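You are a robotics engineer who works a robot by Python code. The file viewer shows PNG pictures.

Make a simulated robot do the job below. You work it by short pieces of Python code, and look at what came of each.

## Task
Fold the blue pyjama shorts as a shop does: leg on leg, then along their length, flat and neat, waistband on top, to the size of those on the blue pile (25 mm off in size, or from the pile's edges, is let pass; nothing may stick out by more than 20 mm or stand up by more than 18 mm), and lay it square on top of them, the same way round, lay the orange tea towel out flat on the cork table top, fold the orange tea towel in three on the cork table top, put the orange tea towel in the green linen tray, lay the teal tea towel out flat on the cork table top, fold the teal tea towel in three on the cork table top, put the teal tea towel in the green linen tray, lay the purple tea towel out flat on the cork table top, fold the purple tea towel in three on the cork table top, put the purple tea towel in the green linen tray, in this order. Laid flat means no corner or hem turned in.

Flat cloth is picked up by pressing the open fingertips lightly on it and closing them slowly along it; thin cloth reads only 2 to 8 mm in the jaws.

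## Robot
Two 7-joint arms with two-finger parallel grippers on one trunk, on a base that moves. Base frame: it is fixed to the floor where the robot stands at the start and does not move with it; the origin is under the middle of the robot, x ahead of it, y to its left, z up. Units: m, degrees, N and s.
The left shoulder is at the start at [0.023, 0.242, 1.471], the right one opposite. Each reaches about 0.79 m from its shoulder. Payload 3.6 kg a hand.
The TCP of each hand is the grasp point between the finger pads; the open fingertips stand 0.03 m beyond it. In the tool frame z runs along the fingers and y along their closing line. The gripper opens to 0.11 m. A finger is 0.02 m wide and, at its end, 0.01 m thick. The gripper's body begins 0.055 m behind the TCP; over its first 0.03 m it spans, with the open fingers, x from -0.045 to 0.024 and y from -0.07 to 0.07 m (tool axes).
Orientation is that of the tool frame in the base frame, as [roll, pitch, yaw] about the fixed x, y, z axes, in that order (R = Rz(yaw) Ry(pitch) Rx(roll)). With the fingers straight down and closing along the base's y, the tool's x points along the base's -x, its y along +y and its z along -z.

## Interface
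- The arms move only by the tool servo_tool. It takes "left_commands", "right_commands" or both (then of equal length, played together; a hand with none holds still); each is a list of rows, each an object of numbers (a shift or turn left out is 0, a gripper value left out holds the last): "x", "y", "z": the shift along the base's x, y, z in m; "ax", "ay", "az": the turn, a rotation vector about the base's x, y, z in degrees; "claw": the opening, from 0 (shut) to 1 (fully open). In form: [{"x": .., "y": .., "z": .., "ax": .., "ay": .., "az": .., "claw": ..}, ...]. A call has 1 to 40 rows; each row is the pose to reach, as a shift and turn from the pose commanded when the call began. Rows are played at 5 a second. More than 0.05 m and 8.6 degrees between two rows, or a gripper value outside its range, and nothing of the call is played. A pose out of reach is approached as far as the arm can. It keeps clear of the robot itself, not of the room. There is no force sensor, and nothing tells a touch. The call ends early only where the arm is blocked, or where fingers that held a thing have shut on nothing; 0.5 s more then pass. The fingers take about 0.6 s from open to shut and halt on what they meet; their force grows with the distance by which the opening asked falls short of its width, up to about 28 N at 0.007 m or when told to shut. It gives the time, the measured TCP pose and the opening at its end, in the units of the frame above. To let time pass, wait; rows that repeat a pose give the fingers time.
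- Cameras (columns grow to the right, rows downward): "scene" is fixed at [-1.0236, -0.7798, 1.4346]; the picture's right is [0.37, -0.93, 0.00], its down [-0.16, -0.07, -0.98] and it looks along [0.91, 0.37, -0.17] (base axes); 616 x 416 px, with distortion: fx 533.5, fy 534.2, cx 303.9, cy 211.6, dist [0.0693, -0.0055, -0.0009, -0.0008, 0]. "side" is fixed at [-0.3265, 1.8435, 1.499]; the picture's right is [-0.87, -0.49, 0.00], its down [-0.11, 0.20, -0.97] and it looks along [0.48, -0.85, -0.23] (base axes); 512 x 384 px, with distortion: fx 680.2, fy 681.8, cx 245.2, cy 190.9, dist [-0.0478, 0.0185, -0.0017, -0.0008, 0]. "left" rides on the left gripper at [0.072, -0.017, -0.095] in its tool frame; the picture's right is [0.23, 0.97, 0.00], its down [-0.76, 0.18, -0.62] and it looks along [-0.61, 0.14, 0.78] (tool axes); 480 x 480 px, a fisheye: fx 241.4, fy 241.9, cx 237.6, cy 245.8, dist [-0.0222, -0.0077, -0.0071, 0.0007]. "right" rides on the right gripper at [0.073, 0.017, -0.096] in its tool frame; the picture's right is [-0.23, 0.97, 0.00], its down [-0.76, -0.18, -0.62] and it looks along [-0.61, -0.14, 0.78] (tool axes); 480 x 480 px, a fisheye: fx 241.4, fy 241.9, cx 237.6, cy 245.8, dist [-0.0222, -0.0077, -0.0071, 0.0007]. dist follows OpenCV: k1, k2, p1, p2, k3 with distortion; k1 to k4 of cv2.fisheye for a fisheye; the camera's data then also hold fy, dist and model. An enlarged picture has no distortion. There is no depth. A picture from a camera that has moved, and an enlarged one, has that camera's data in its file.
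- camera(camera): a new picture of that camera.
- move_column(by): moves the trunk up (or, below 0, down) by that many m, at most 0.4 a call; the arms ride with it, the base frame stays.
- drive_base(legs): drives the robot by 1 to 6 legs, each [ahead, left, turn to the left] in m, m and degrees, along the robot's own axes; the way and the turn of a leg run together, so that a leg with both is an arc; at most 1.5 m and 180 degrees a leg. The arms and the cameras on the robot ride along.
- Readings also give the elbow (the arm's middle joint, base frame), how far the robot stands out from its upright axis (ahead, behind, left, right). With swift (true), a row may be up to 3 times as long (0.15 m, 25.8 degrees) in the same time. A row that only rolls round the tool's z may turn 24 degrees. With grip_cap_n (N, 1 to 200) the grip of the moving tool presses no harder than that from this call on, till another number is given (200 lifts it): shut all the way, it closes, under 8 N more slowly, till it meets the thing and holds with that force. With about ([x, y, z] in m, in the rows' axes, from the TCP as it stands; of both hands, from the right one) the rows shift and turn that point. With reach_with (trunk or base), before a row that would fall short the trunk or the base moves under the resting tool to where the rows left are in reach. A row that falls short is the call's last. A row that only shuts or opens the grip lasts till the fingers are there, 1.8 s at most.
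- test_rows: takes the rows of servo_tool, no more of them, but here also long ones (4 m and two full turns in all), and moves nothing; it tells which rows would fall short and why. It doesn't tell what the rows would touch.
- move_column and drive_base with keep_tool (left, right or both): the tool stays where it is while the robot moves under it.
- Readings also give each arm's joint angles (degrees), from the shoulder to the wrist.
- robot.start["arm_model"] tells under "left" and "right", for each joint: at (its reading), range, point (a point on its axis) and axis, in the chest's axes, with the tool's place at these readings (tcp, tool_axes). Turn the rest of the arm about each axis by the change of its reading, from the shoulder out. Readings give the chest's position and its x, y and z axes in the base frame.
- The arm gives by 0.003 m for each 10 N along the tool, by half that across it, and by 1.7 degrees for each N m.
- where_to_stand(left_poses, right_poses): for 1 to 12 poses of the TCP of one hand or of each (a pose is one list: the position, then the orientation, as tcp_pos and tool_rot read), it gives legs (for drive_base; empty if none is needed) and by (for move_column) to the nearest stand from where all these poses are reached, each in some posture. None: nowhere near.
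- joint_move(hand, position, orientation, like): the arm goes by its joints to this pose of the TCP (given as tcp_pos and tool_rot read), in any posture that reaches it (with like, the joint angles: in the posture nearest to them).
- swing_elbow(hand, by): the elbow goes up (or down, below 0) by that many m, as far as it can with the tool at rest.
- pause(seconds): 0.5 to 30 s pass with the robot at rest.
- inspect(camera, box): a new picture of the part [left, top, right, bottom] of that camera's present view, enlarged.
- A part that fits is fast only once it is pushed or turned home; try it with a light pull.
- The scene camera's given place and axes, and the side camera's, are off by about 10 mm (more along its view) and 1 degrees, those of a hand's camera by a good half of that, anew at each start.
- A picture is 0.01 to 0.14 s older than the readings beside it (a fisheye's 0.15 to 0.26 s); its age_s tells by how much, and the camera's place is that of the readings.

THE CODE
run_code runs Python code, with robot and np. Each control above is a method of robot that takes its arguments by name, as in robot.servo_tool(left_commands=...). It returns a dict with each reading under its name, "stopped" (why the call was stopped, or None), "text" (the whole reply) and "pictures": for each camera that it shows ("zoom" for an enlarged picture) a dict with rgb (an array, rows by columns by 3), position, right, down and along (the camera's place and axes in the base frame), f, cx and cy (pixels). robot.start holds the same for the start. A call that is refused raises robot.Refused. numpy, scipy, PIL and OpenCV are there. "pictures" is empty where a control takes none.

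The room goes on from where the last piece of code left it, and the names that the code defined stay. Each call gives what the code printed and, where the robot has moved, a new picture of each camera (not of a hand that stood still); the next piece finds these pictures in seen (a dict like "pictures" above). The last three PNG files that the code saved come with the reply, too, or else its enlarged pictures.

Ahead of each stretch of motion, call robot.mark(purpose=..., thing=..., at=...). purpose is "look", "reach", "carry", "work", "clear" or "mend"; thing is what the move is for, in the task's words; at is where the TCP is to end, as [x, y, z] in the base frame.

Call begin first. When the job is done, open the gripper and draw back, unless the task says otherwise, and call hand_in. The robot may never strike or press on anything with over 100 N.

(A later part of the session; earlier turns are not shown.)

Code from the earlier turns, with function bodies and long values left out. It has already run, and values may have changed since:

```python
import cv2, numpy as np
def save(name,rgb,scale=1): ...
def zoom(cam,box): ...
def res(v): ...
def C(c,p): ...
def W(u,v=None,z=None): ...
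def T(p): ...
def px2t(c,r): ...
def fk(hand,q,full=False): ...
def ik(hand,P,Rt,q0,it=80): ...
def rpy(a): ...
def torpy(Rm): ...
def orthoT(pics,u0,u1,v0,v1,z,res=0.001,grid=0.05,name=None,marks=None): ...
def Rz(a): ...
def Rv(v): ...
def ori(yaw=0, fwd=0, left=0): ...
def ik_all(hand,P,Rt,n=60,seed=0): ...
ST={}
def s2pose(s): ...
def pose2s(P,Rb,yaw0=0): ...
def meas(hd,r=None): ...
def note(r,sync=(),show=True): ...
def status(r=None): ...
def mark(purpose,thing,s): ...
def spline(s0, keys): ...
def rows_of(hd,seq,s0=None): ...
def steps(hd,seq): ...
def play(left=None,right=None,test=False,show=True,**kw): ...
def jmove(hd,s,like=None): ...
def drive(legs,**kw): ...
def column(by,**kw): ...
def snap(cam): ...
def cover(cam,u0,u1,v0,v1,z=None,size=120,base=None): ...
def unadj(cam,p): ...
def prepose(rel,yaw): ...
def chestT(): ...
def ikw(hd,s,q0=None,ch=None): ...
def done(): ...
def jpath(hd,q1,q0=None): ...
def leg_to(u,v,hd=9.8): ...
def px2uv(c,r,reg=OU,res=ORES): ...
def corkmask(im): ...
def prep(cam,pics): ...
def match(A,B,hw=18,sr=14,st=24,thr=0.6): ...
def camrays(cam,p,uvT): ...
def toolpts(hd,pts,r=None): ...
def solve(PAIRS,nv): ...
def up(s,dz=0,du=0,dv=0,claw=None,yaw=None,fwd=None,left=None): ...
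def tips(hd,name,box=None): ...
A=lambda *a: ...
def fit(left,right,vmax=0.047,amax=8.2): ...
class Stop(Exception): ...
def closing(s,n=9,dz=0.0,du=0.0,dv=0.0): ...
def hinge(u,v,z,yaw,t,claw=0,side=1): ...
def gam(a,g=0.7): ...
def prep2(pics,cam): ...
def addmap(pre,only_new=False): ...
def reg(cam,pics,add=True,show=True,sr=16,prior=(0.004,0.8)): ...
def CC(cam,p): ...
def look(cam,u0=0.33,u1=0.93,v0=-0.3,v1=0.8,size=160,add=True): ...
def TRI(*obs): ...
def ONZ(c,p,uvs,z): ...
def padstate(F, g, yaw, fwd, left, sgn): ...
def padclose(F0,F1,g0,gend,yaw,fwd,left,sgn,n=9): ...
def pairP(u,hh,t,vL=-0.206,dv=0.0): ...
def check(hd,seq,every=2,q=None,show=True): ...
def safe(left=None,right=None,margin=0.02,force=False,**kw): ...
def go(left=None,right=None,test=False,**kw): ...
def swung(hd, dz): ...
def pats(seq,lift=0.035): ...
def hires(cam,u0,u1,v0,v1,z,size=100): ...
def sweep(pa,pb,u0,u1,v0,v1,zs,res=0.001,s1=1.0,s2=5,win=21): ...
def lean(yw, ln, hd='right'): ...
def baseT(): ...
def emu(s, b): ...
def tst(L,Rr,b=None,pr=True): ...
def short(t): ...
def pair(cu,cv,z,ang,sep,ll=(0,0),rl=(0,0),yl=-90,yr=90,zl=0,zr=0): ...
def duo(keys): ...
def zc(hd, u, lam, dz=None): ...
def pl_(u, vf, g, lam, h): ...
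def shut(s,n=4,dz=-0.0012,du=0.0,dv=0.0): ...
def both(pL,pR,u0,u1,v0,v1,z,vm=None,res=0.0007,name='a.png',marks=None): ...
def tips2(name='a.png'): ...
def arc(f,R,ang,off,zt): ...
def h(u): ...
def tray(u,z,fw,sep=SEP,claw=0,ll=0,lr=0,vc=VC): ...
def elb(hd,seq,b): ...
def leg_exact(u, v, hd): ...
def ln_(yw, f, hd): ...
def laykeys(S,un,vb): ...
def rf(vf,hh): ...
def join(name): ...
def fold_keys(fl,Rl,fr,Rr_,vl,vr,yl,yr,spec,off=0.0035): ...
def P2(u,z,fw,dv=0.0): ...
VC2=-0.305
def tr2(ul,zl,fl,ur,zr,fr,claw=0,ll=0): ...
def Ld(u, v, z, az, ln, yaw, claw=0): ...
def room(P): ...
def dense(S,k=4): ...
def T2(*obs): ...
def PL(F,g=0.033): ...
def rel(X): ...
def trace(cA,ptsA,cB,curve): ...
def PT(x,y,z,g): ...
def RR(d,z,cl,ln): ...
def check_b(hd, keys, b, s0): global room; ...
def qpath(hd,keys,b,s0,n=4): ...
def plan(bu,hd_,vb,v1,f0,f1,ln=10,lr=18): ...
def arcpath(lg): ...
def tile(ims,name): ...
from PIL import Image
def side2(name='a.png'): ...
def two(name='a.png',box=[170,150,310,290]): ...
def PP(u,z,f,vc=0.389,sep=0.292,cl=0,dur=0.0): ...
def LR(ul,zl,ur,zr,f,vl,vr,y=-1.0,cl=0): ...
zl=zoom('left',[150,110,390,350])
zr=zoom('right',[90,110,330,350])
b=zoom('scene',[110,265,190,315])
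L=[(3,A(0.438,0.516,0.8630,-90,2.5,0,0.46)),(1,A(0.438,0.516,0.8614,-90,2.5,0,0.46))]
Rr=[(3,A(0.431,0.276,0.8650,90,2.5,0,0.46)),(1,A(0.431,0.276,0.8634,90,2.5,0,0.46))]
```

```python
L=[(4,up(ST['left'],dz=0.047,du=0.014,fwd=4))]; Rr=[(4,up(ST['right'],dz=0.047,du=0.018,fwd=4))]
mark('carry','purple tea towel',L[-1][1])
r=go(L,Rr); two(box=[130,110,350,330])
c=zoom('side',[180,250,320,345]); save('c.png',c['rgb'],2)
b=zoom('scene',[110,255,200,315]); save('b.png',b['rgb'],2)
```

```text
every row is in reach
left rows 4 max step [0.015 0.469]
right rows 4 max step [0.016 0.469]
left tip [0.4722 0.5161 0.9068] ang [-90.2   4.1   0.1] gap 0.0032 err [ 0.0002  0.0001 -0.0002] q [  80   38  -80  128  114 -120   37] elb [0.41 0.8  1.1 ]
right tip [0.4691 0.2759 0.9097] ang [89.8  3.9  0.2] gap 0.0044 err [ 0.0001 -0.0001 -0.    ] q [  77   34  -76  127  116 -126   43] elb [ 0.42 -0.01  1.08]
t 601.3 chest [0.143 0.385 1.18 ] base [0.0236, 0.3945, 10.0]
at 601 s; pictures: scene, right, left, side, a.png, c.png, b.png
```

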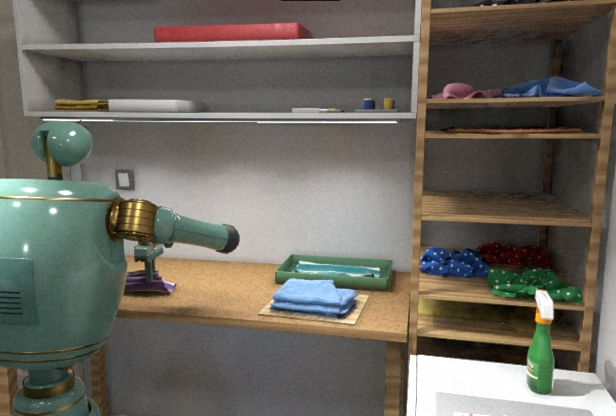

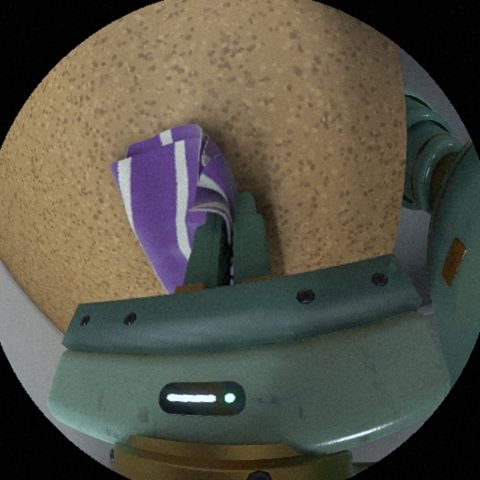

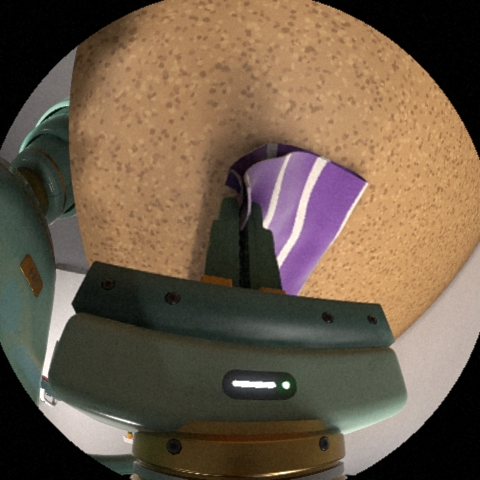

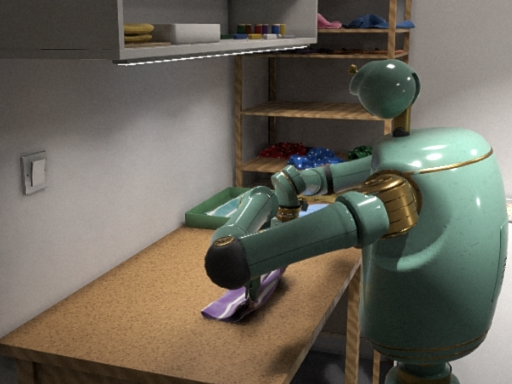

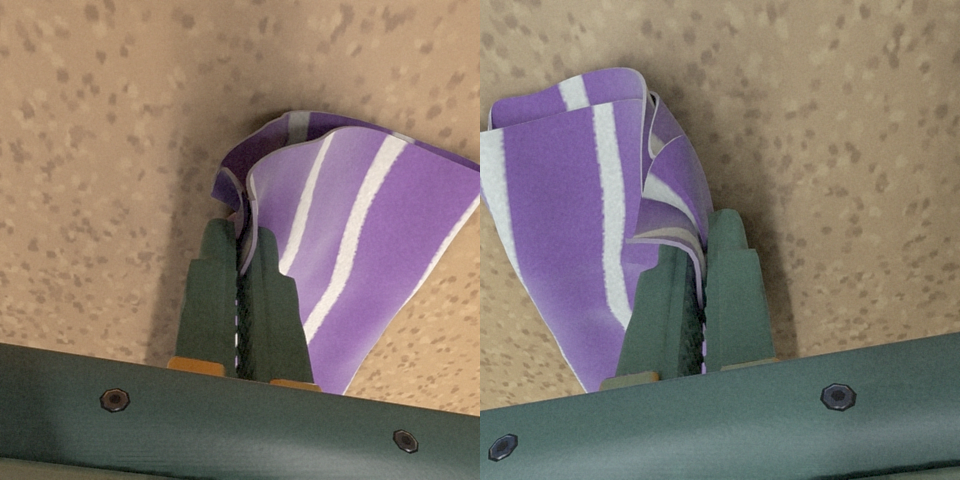

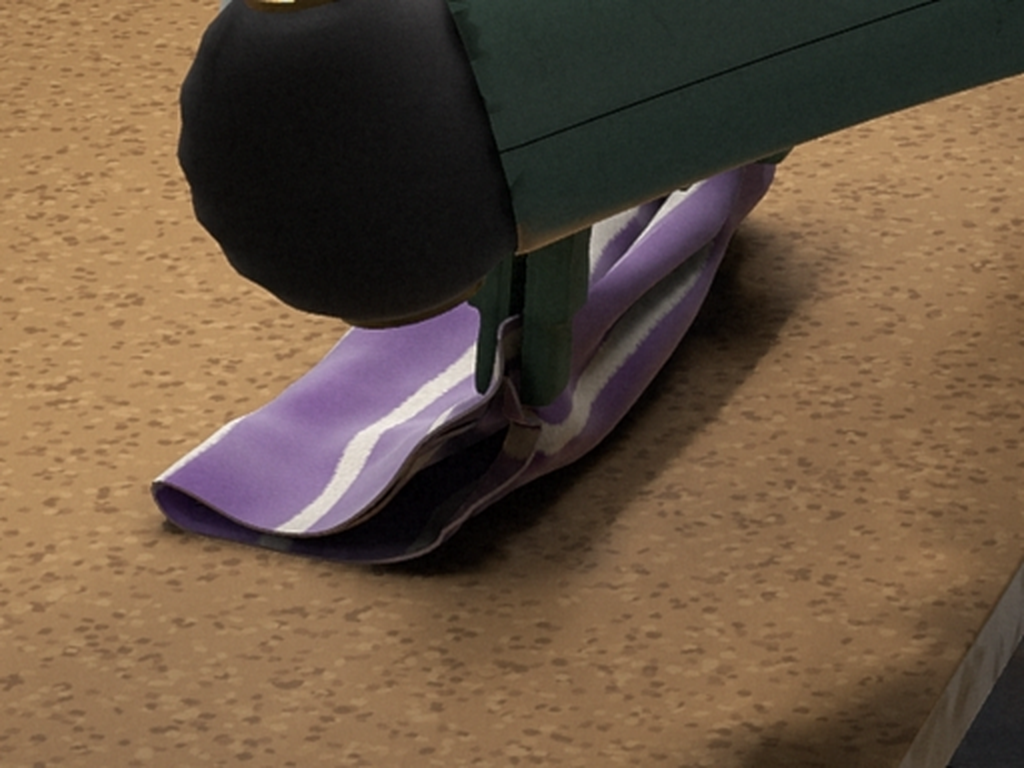

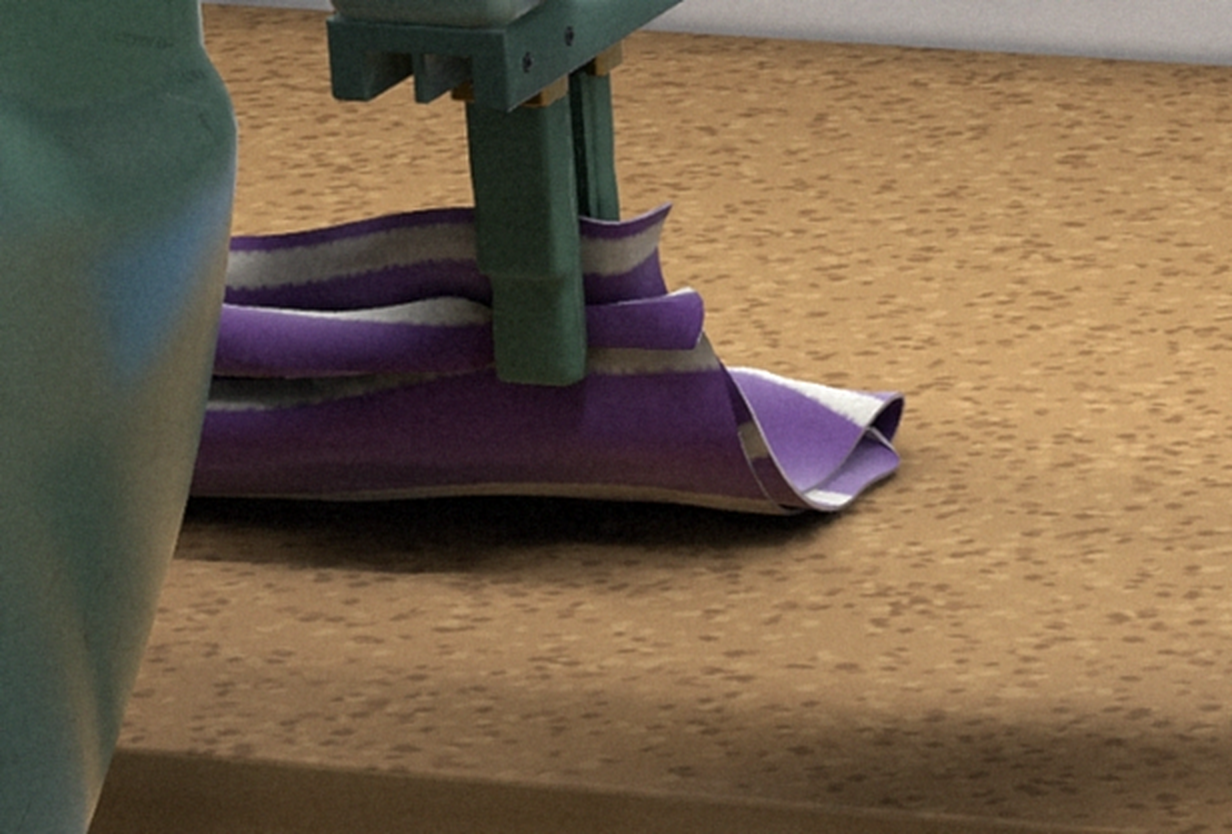

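```python
c=zoom('side',[225,282,275,320]); save('c.png',gam(c['rgb'],0.6),2)
a=zoom('left',[205,165,285,245]); save('a.png',gam(a['rgb'],0.6),2)
b=zoom('right',[180,140,280,240]); save('b.png',gam(b['rgb'],0.6),2)
```

```text
at 601 s; pictures: c.png, a.png, b.png
```

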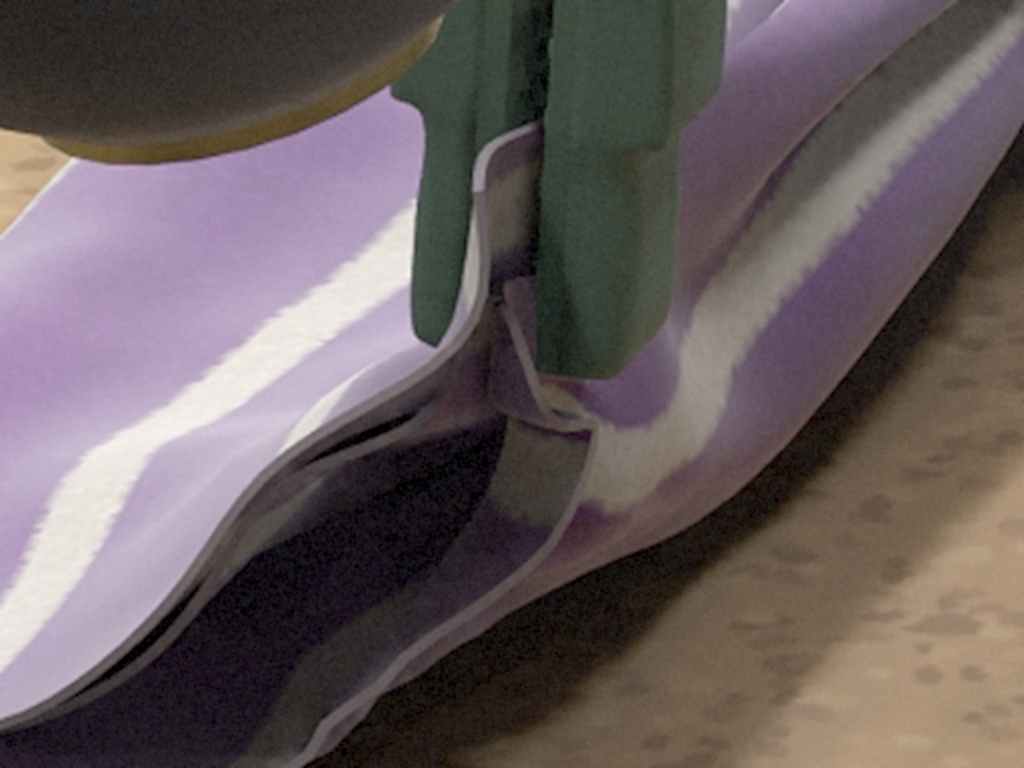

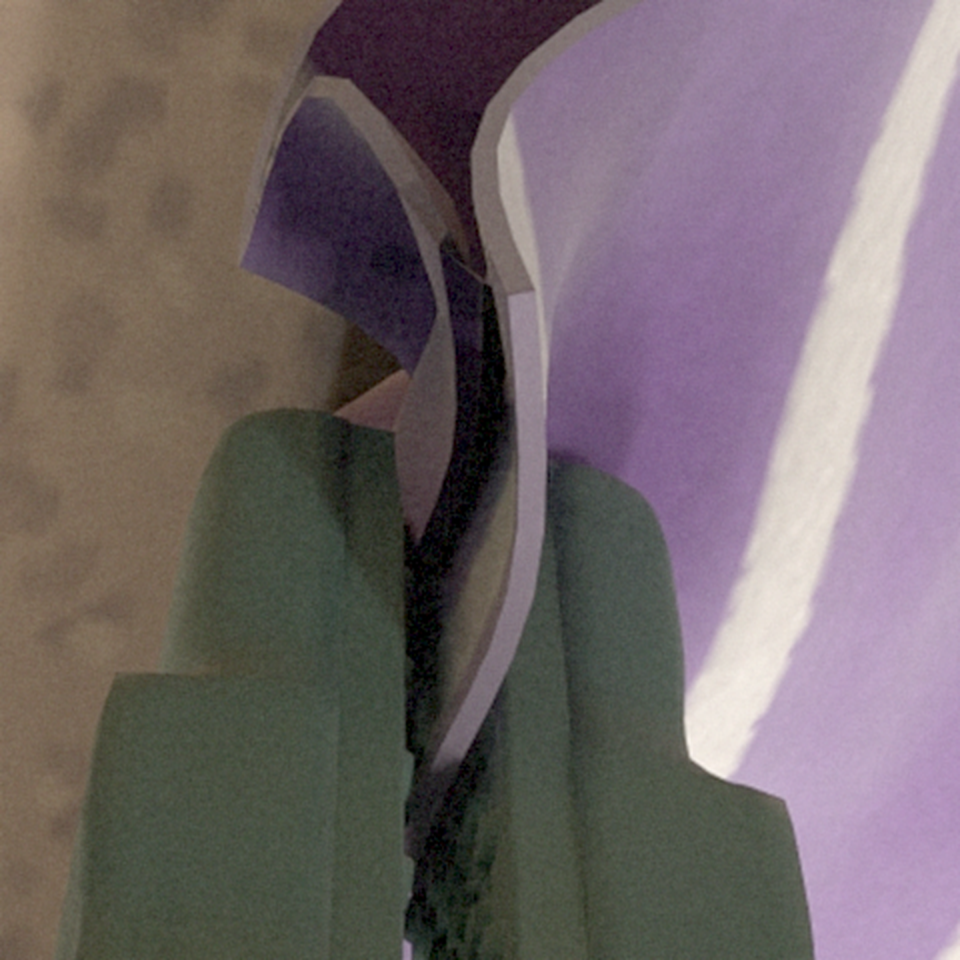

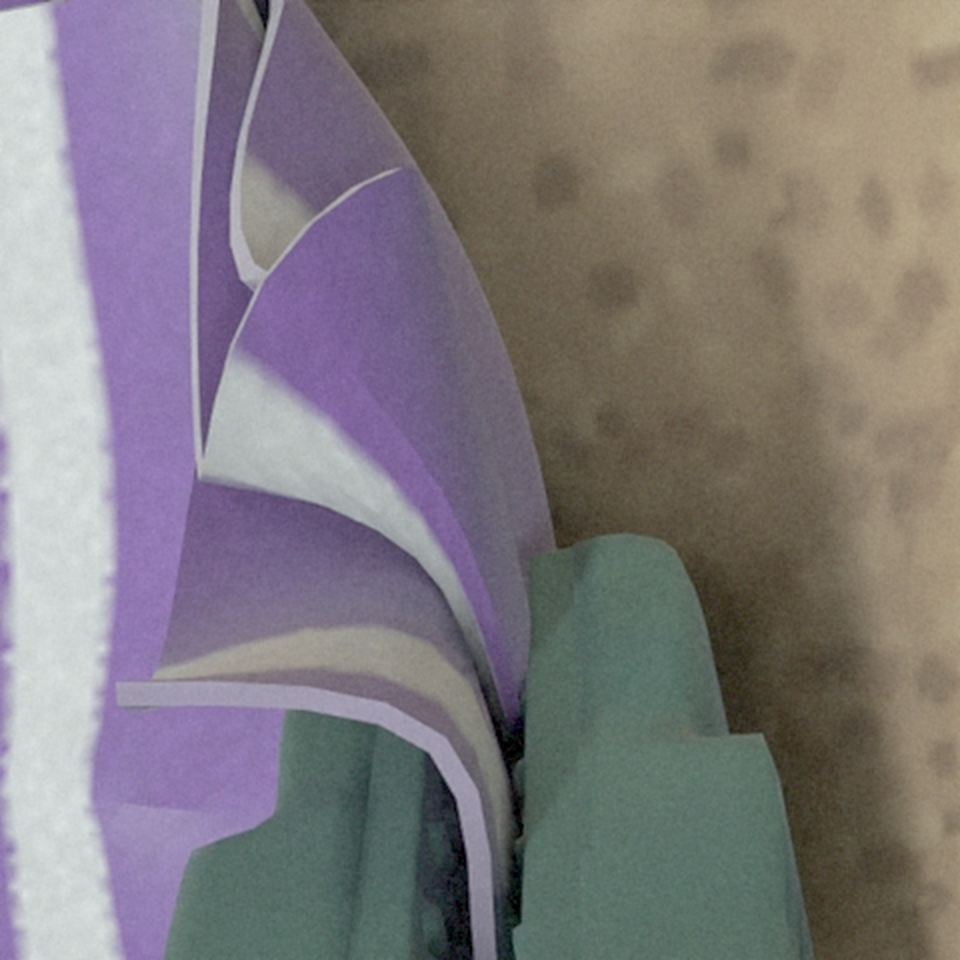

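```python
SP=0.24
L=[(6,A(0.545,0.516,1.035,-90,8,0,0)),(1,A(0.546,0.516,1.036,-90,8,0,0))]; Rr=[(6,A(0.544,0.276,1.034,90,8,0,0)),(1,A(0.545,0.276,1.035,90,8,0,0))]
mark('carry','purple tea towel',L[-1][1])
r=go(L,Rr); two(box=[130,110,350,330])
c=zoom('side',[170,200,330,335]); save('c.png',c['rgb'],2)
b=zoom('scene',[100,225,220,305]); save('b.png',b['rgb'],2)
BT=(0.09,-0.06,-10)
print([np.round(s,3) for s in tray(0.79,1.10,35,sep=SP)],[np.round(emu(s,BT),3) for s in tray(0.79,1.10,35,sep=SP)],leg_exact(*BT))
```

```text
every row is in reach
left rows 7 max step [0.031 0.877]
right rows 7 max step [0.031 0.877]
left tip [0.5463 0.5159 1.0358] ang [-90.1   7.9  -0. ] gap 0.0032 err [ 0.0003 -0.0001 -0.0002] q [  99   35  -76  113  133 -127   32] elb [0.43 0.78 1.19]
right tip [0.5458 0.2761 1.035 ] ang [89.9  8.  -0. ] gap 0.0044 err [ 0.0008  0.0001 -0.    ] q [  96   31  -72  112  134 -132   38] elb [0.45 0.01 1.17]
t 603.1 chest [0.144 0.385 1.179] base [0.0236, 0.3945, 10.0]
[array([  0.79 ,  -0.188,   1.1  , -90.   ,  35.   ,   0.   ,   0.   ]), array([ 0.79 , -0.428,  1.104, 90.   , 35.   ,  0.   ,  0.   ])] [array([  0.802,   0.383,   1.1  , -79.8  ,  34.447,   6.198,   0.   ]), array([  0.844,   0.147,   1.104, 100.2  ,  34.447,   6.198,   0.   ])] [0.037635044891664866, -0.4437212838538902, -10.2]
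at 604 s; pictures: scene, right, left, side, a.png, c.png, b.png
```

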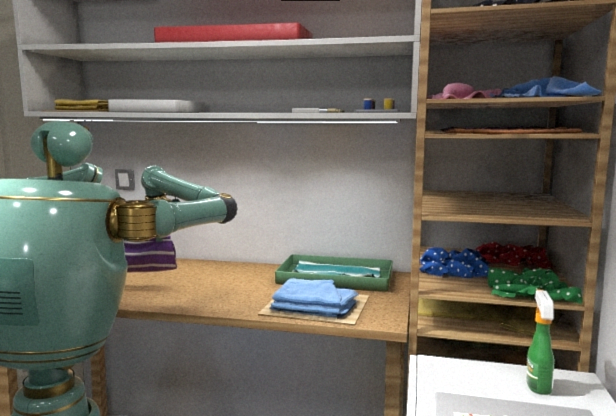

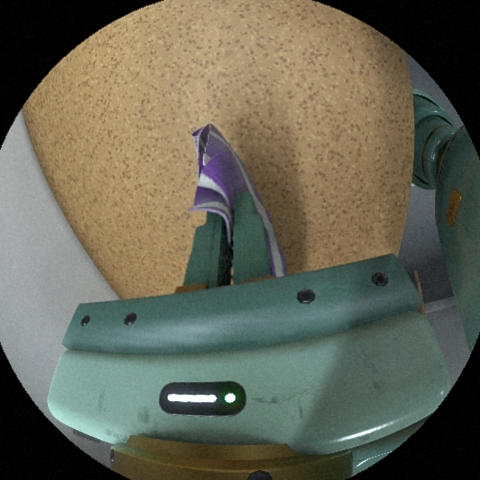

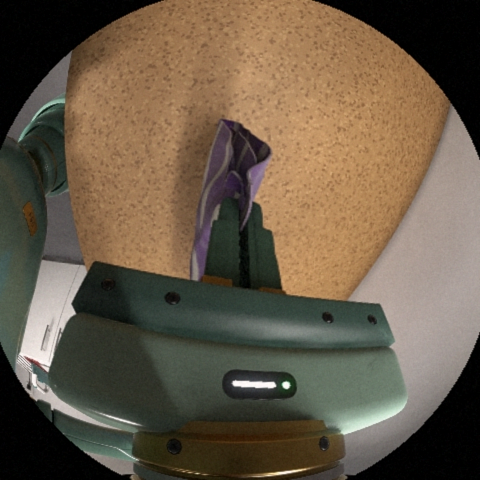

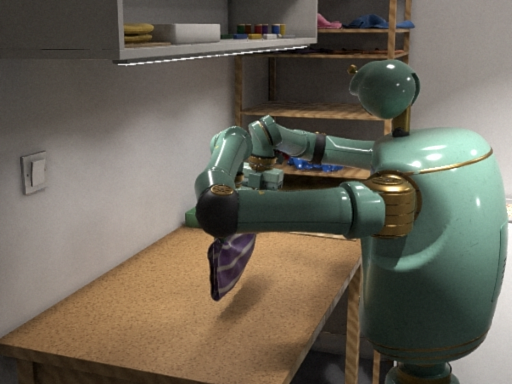

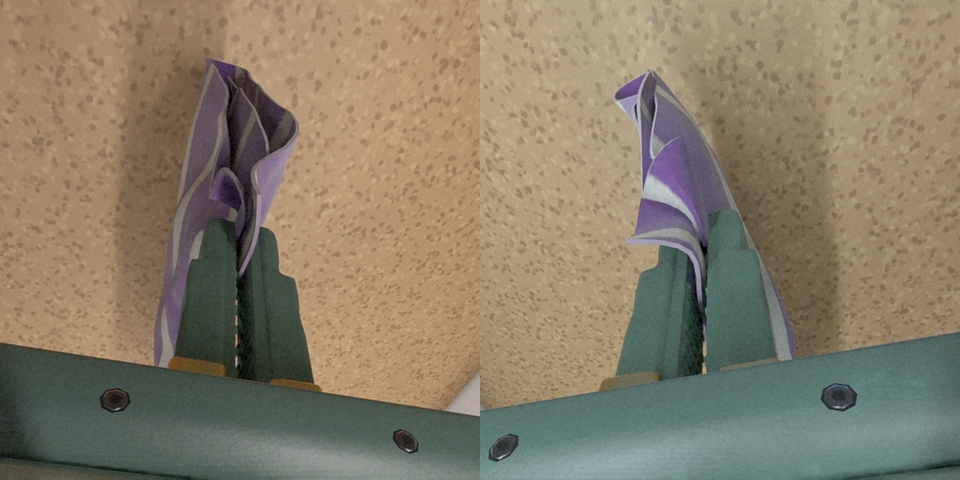

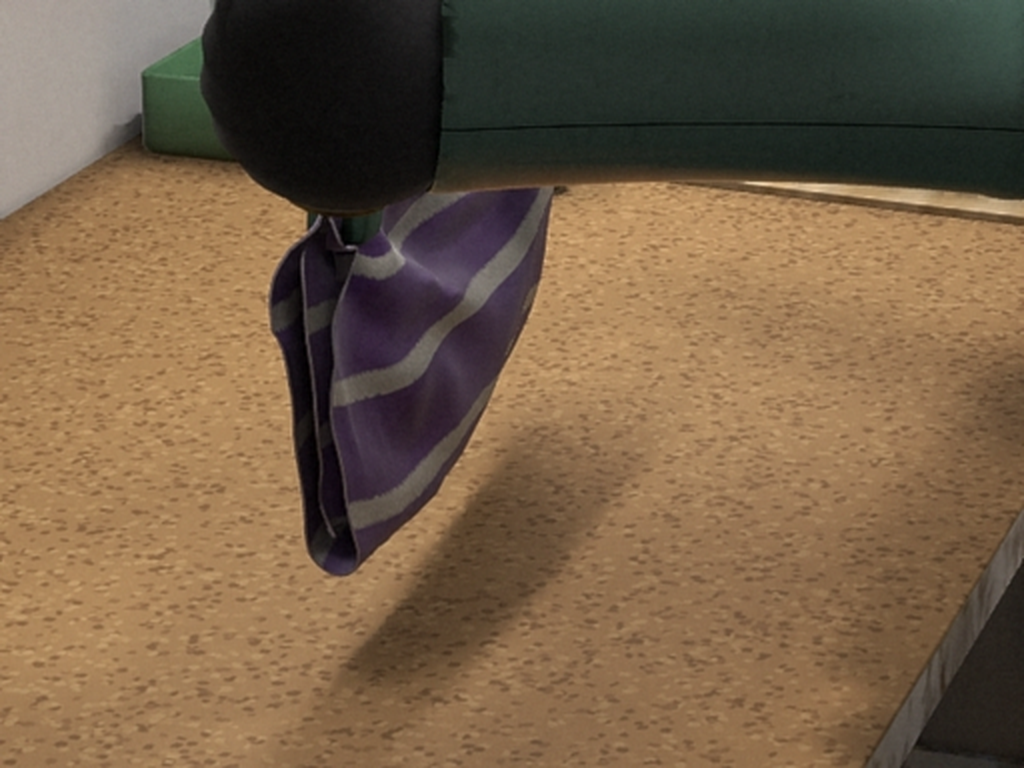

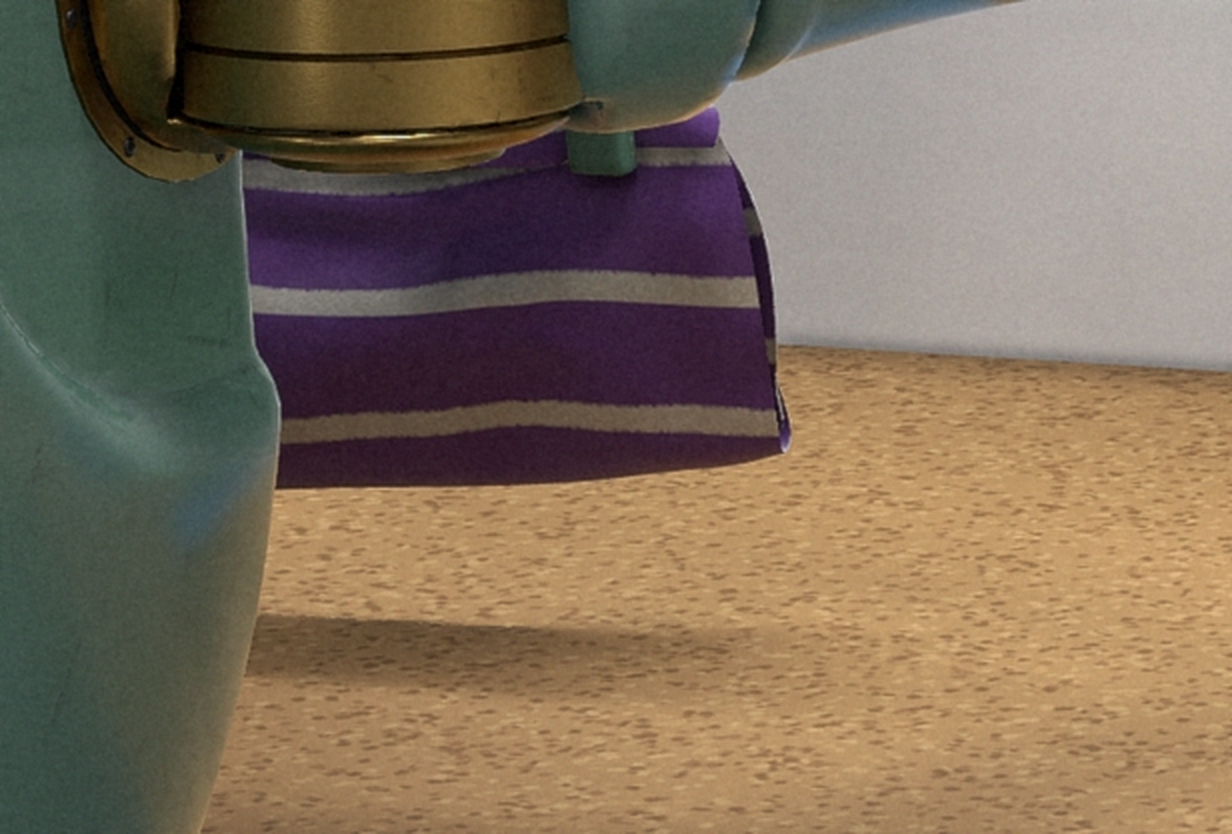

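```python
tl,tr_=[emu(s,BT) for s in tray(0.79,1.095,35,sep=SP)]
mark('carry','purple tea towel',tray(0.79,1.095,35,sep=SP)[0])
r=go([(11,tl)],[(11,tr_)])
leg=leg_exact(*BT); print(leg); arcpath(leg)
two(box=[130,110,350,330]);
```

```text
every row is in reach
left rows 11 max step [0.033 3.405]
right rows 11 max step [0.038 3.405]
left tip [0.8028 0.3831 1.095 ] ang [-79.9  34.4   6.2] gap 0.003 err [ 0.0009 -0.0001  0.    ] q [ 103  -11  -68   36   78 -102   -5] elb [0.46 0.54 1.21]
right tip [0.8447 0.1467 1.0988] ang [99.8 34.4  6.3] gap 0.0044 err [ 0.0002 -0.0003 -0.0002] q [  91   19  -40   52   77 -102  -51] elb [0.47 0.06 1.16]
t 607.4 chest [0.144 0.385 1.18 ] base [0.0236, 0.3945, 10.0]
[0.037635044891664866, -0.4437212838538902, -10.2]
0.2 [0.097 0.296] [array([0.808, 0.269]), array([0.842, 0.031])]
0.4 [0.1   0.207] [array([0.809, 0.155]), array([ 0.835, -0.084])]
0.6 [0.1   0.118] [array([0.807, 0.04 ]), array([ 0.824, -0.199])]
0.8 [0.096 0.029] [array([ 0.801, -0.074]), array([ 0.809, -0.314])]
1.0 [ 0.09 -0.06] [array([ 0.79 , -0.187]), array([ 0.79 , -0.427])]
at 608 s; pictures: scene, right, left, side, a.png
```

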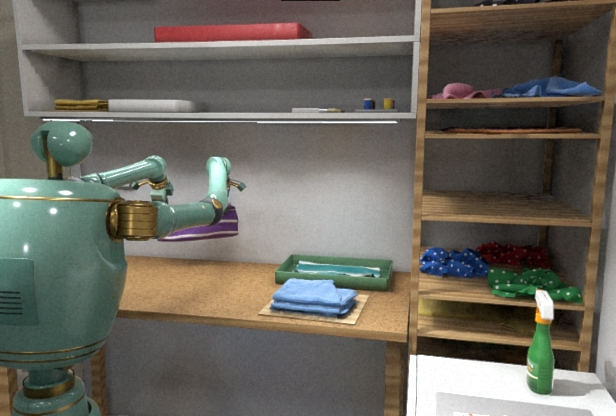

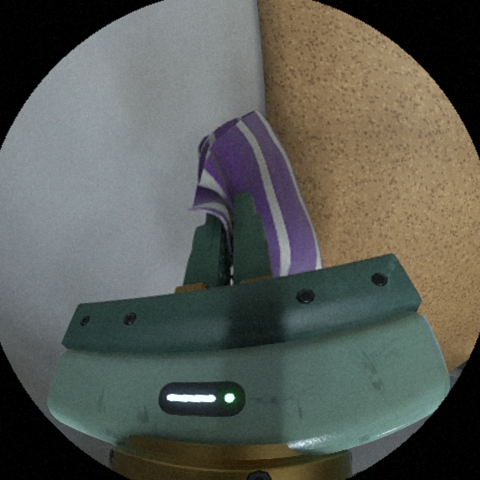

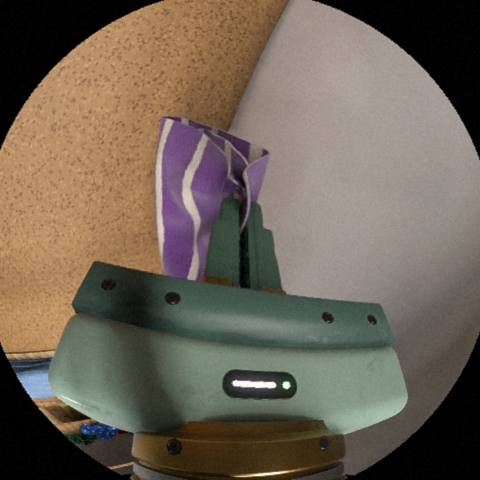

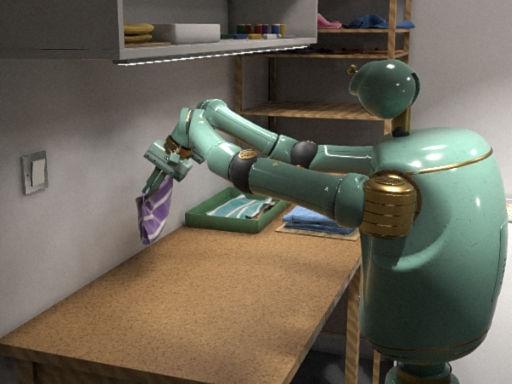

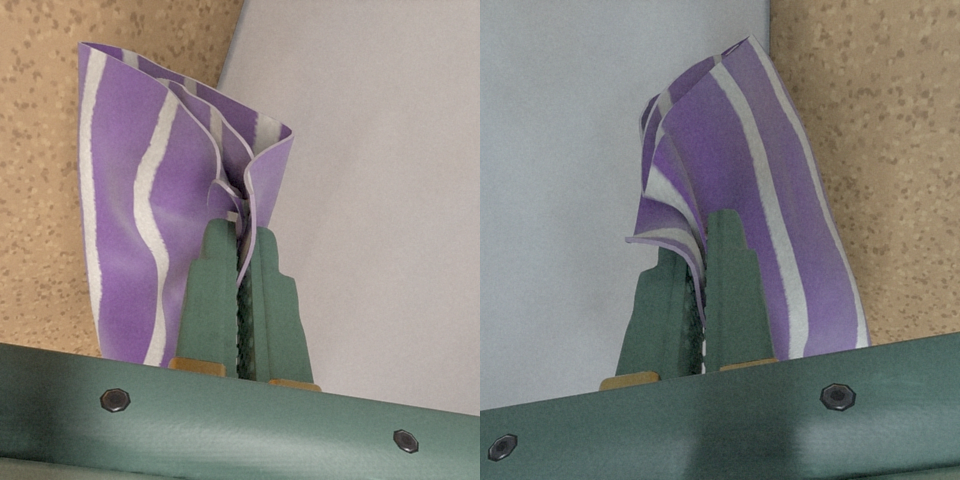

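```python
mark('carry','purple tea towel',tray(0.79,1.095,35,sep=SP)[0])
r=drive([leg]); print(baseT()); print(ST)
two(box=[60,60,420,420])
b=zoom('scene',[250,180,420,310]); save('b.png',b['rgb'],2)
c=zoom('side',[165,110,325,240]); save('c.png',c['rgb'],2)
```

```text
left tip [ 0.7921 -0.1881  1.0954] ang [-89.7  35.    0.3] gap 0.003 err [0. 0. 0.] q [ 103  -11  -68   36   78 -102   -5] elb [0.48 0.03 1.21]
right tip [ 0.7931 -0.4282  1.0987] ang [90.5 34.8  0.4] gap 0.0044 err [0. 0. 0.] q [  91   18  -40   51   77 -102  -51] elb [ 0.41 -0.44  1.16]
t 610.8 chest [ 0.143 -0.073  1.18 ] base [0.1009, -0.0481, 0.4]
[ 0.0912 -0.0646 -9.4   ]
{'left': array([  0.7921,  -0.1881,   1.0954, -89.7315,  34.9991,   0.2705,   0.    ]), 'right': array([ 0.7931, -0.4282,  1.0987, 90.4687, 34.7979,  0.3911,  0.    ])}
at 611 s; pictures: scene, right, left, side, a.png, b.png, c.png
```

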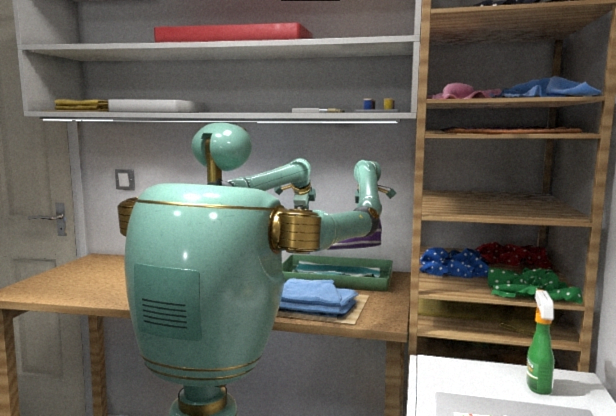

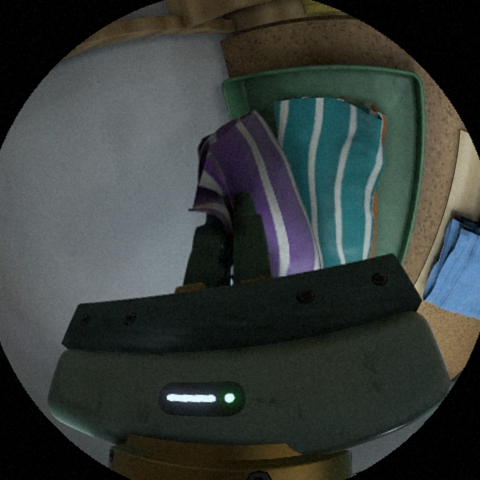

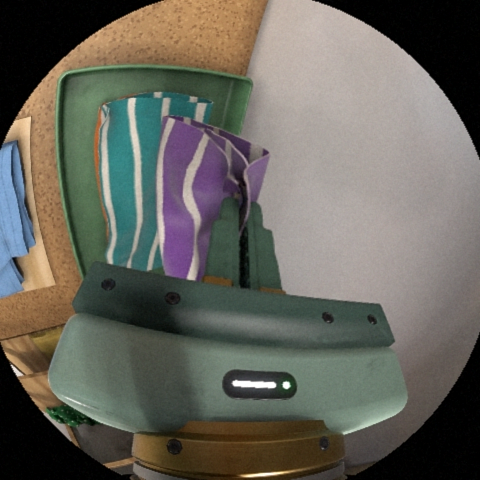

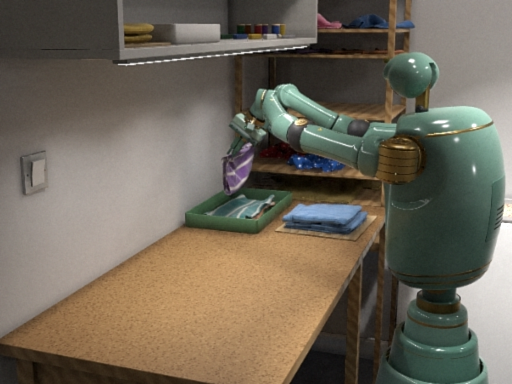

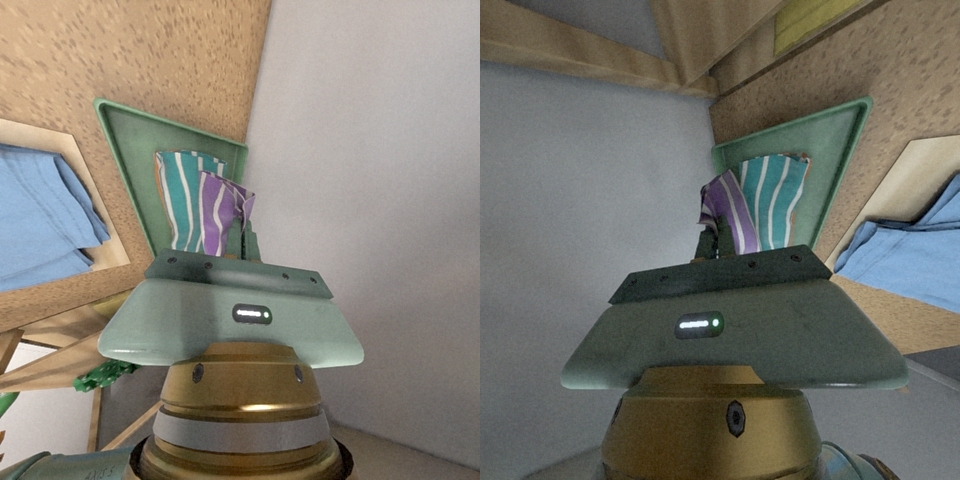

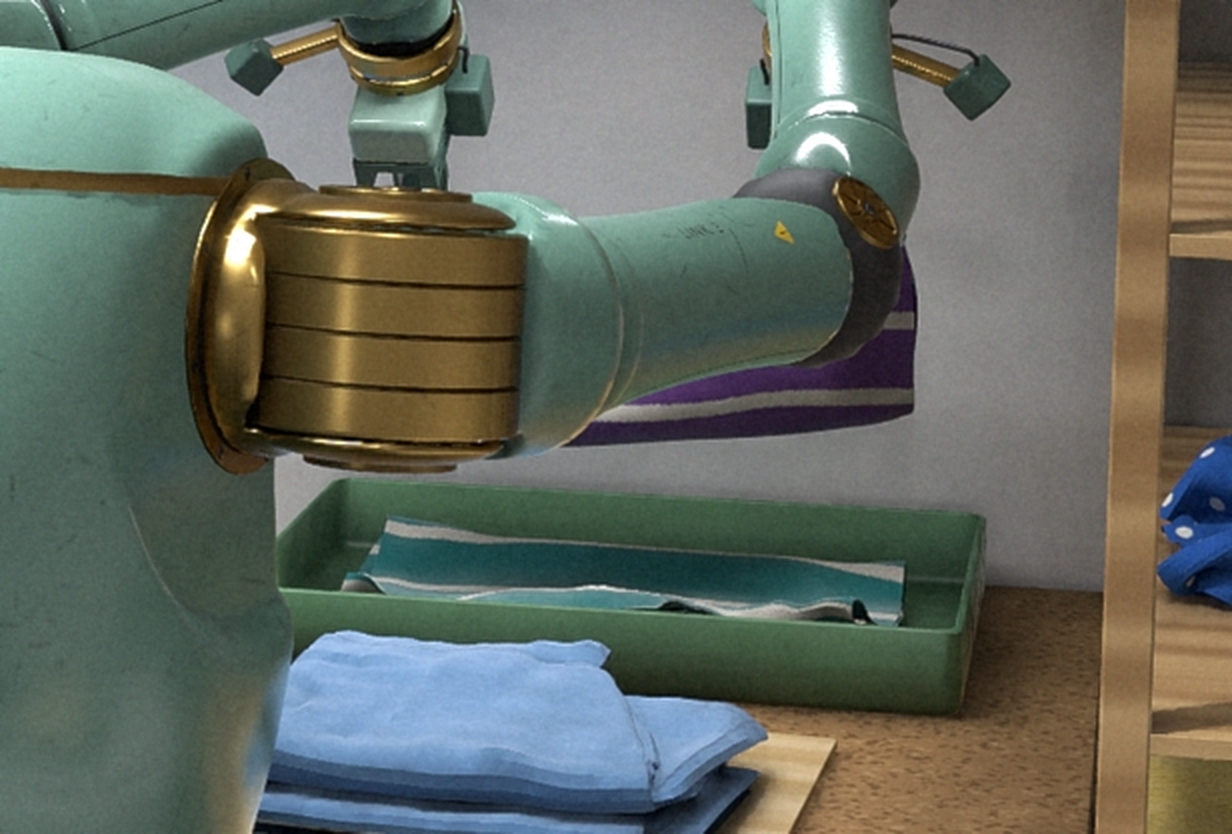

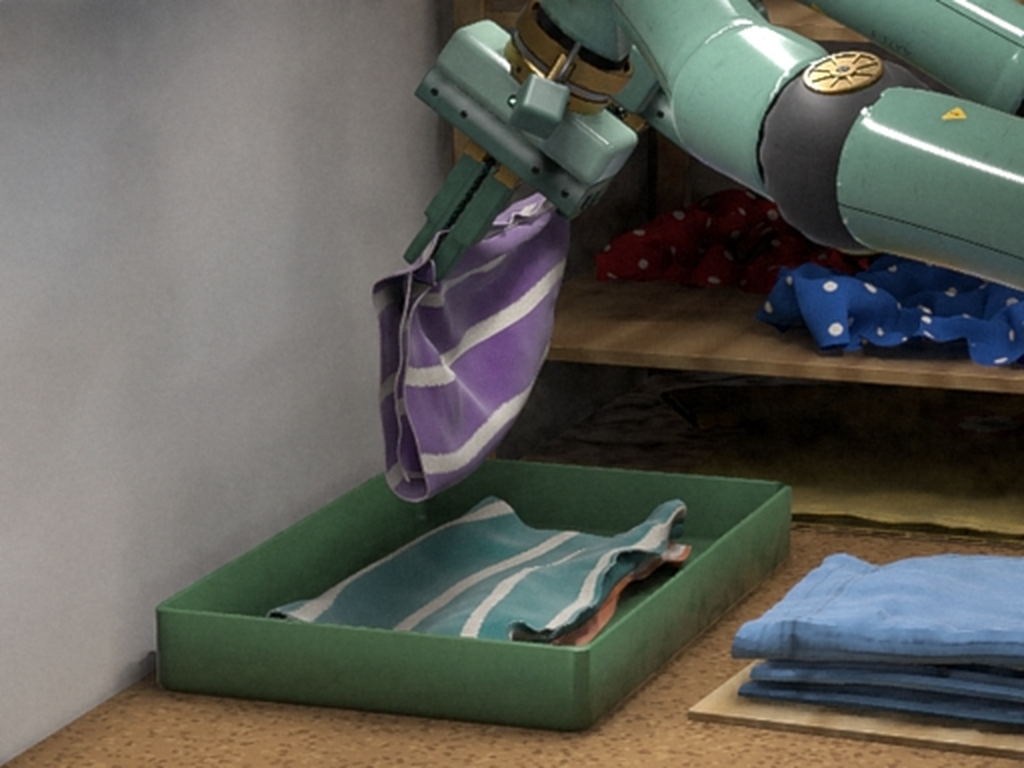

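```python
print(VC2,SP)
a,b_=tr2(0.852,1.048,54,0.848,1.046,54)
print(np.round(a,3),np.round(b_,3))
mark('carry','purple tea towel',a)
r=go([(6,a)],[(6,b_)])
pl=robot.camera(camera='left')['pictures']['left']; pr=robot.camera(camera='right')['pictures']['right']
zl=zoom('left',[40,40,300,300]); zr=zoom('right',[180,40,440,300])
Image.fromarray(np.clip(np.hstack([gam(zl['rgb']),gam(zr['rgb'])]),0,255).astype(np.uint8)).resize((1920,960)).save('a.png')
sb=zoom('scene',[290,215,400,295]); save('b.png',sb['rgb'],2)
sc=zoom('side',[175,135,305,235]); save('c.png',sc['rgb'],2)
```

```text
-0.305 0.24
[  0.852  -0.183   1.048 -90.     54.      0.      0.   ] [ 0.848 -0.423  1.046 90.    54.     0.     0.   ]
every row is in reach
left rows 6 max step [0.016 4.065]
right rows 6 max step [0.016 4.108]
left tip [ 0.8517 -0.1825  1.0479] ang [-90.   53.7   0.2] gap 0.003 err [-0.0003  0.0005 -0.0001] q [ 96  -8 -80  40  55 -79  -2] elb [0.49 0.04 1.16]
right tip [ 0.8483 -0.4222  1.0457] ang [90.1 54.   0.1] gap 0.0042 err [ 0.0003  0.0008 -0.0003] q [ 79  20 -42  55  57 -66 -61] elb [ 0.39 -0.45  1.1 ]
t 613.1 chest [ 0.143 -0.073  1.18 ] base [0.1009, -0.0481, 0.4]
at 613 s; pictures: scene, right, left, side, a.png, b.png, c.png
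```

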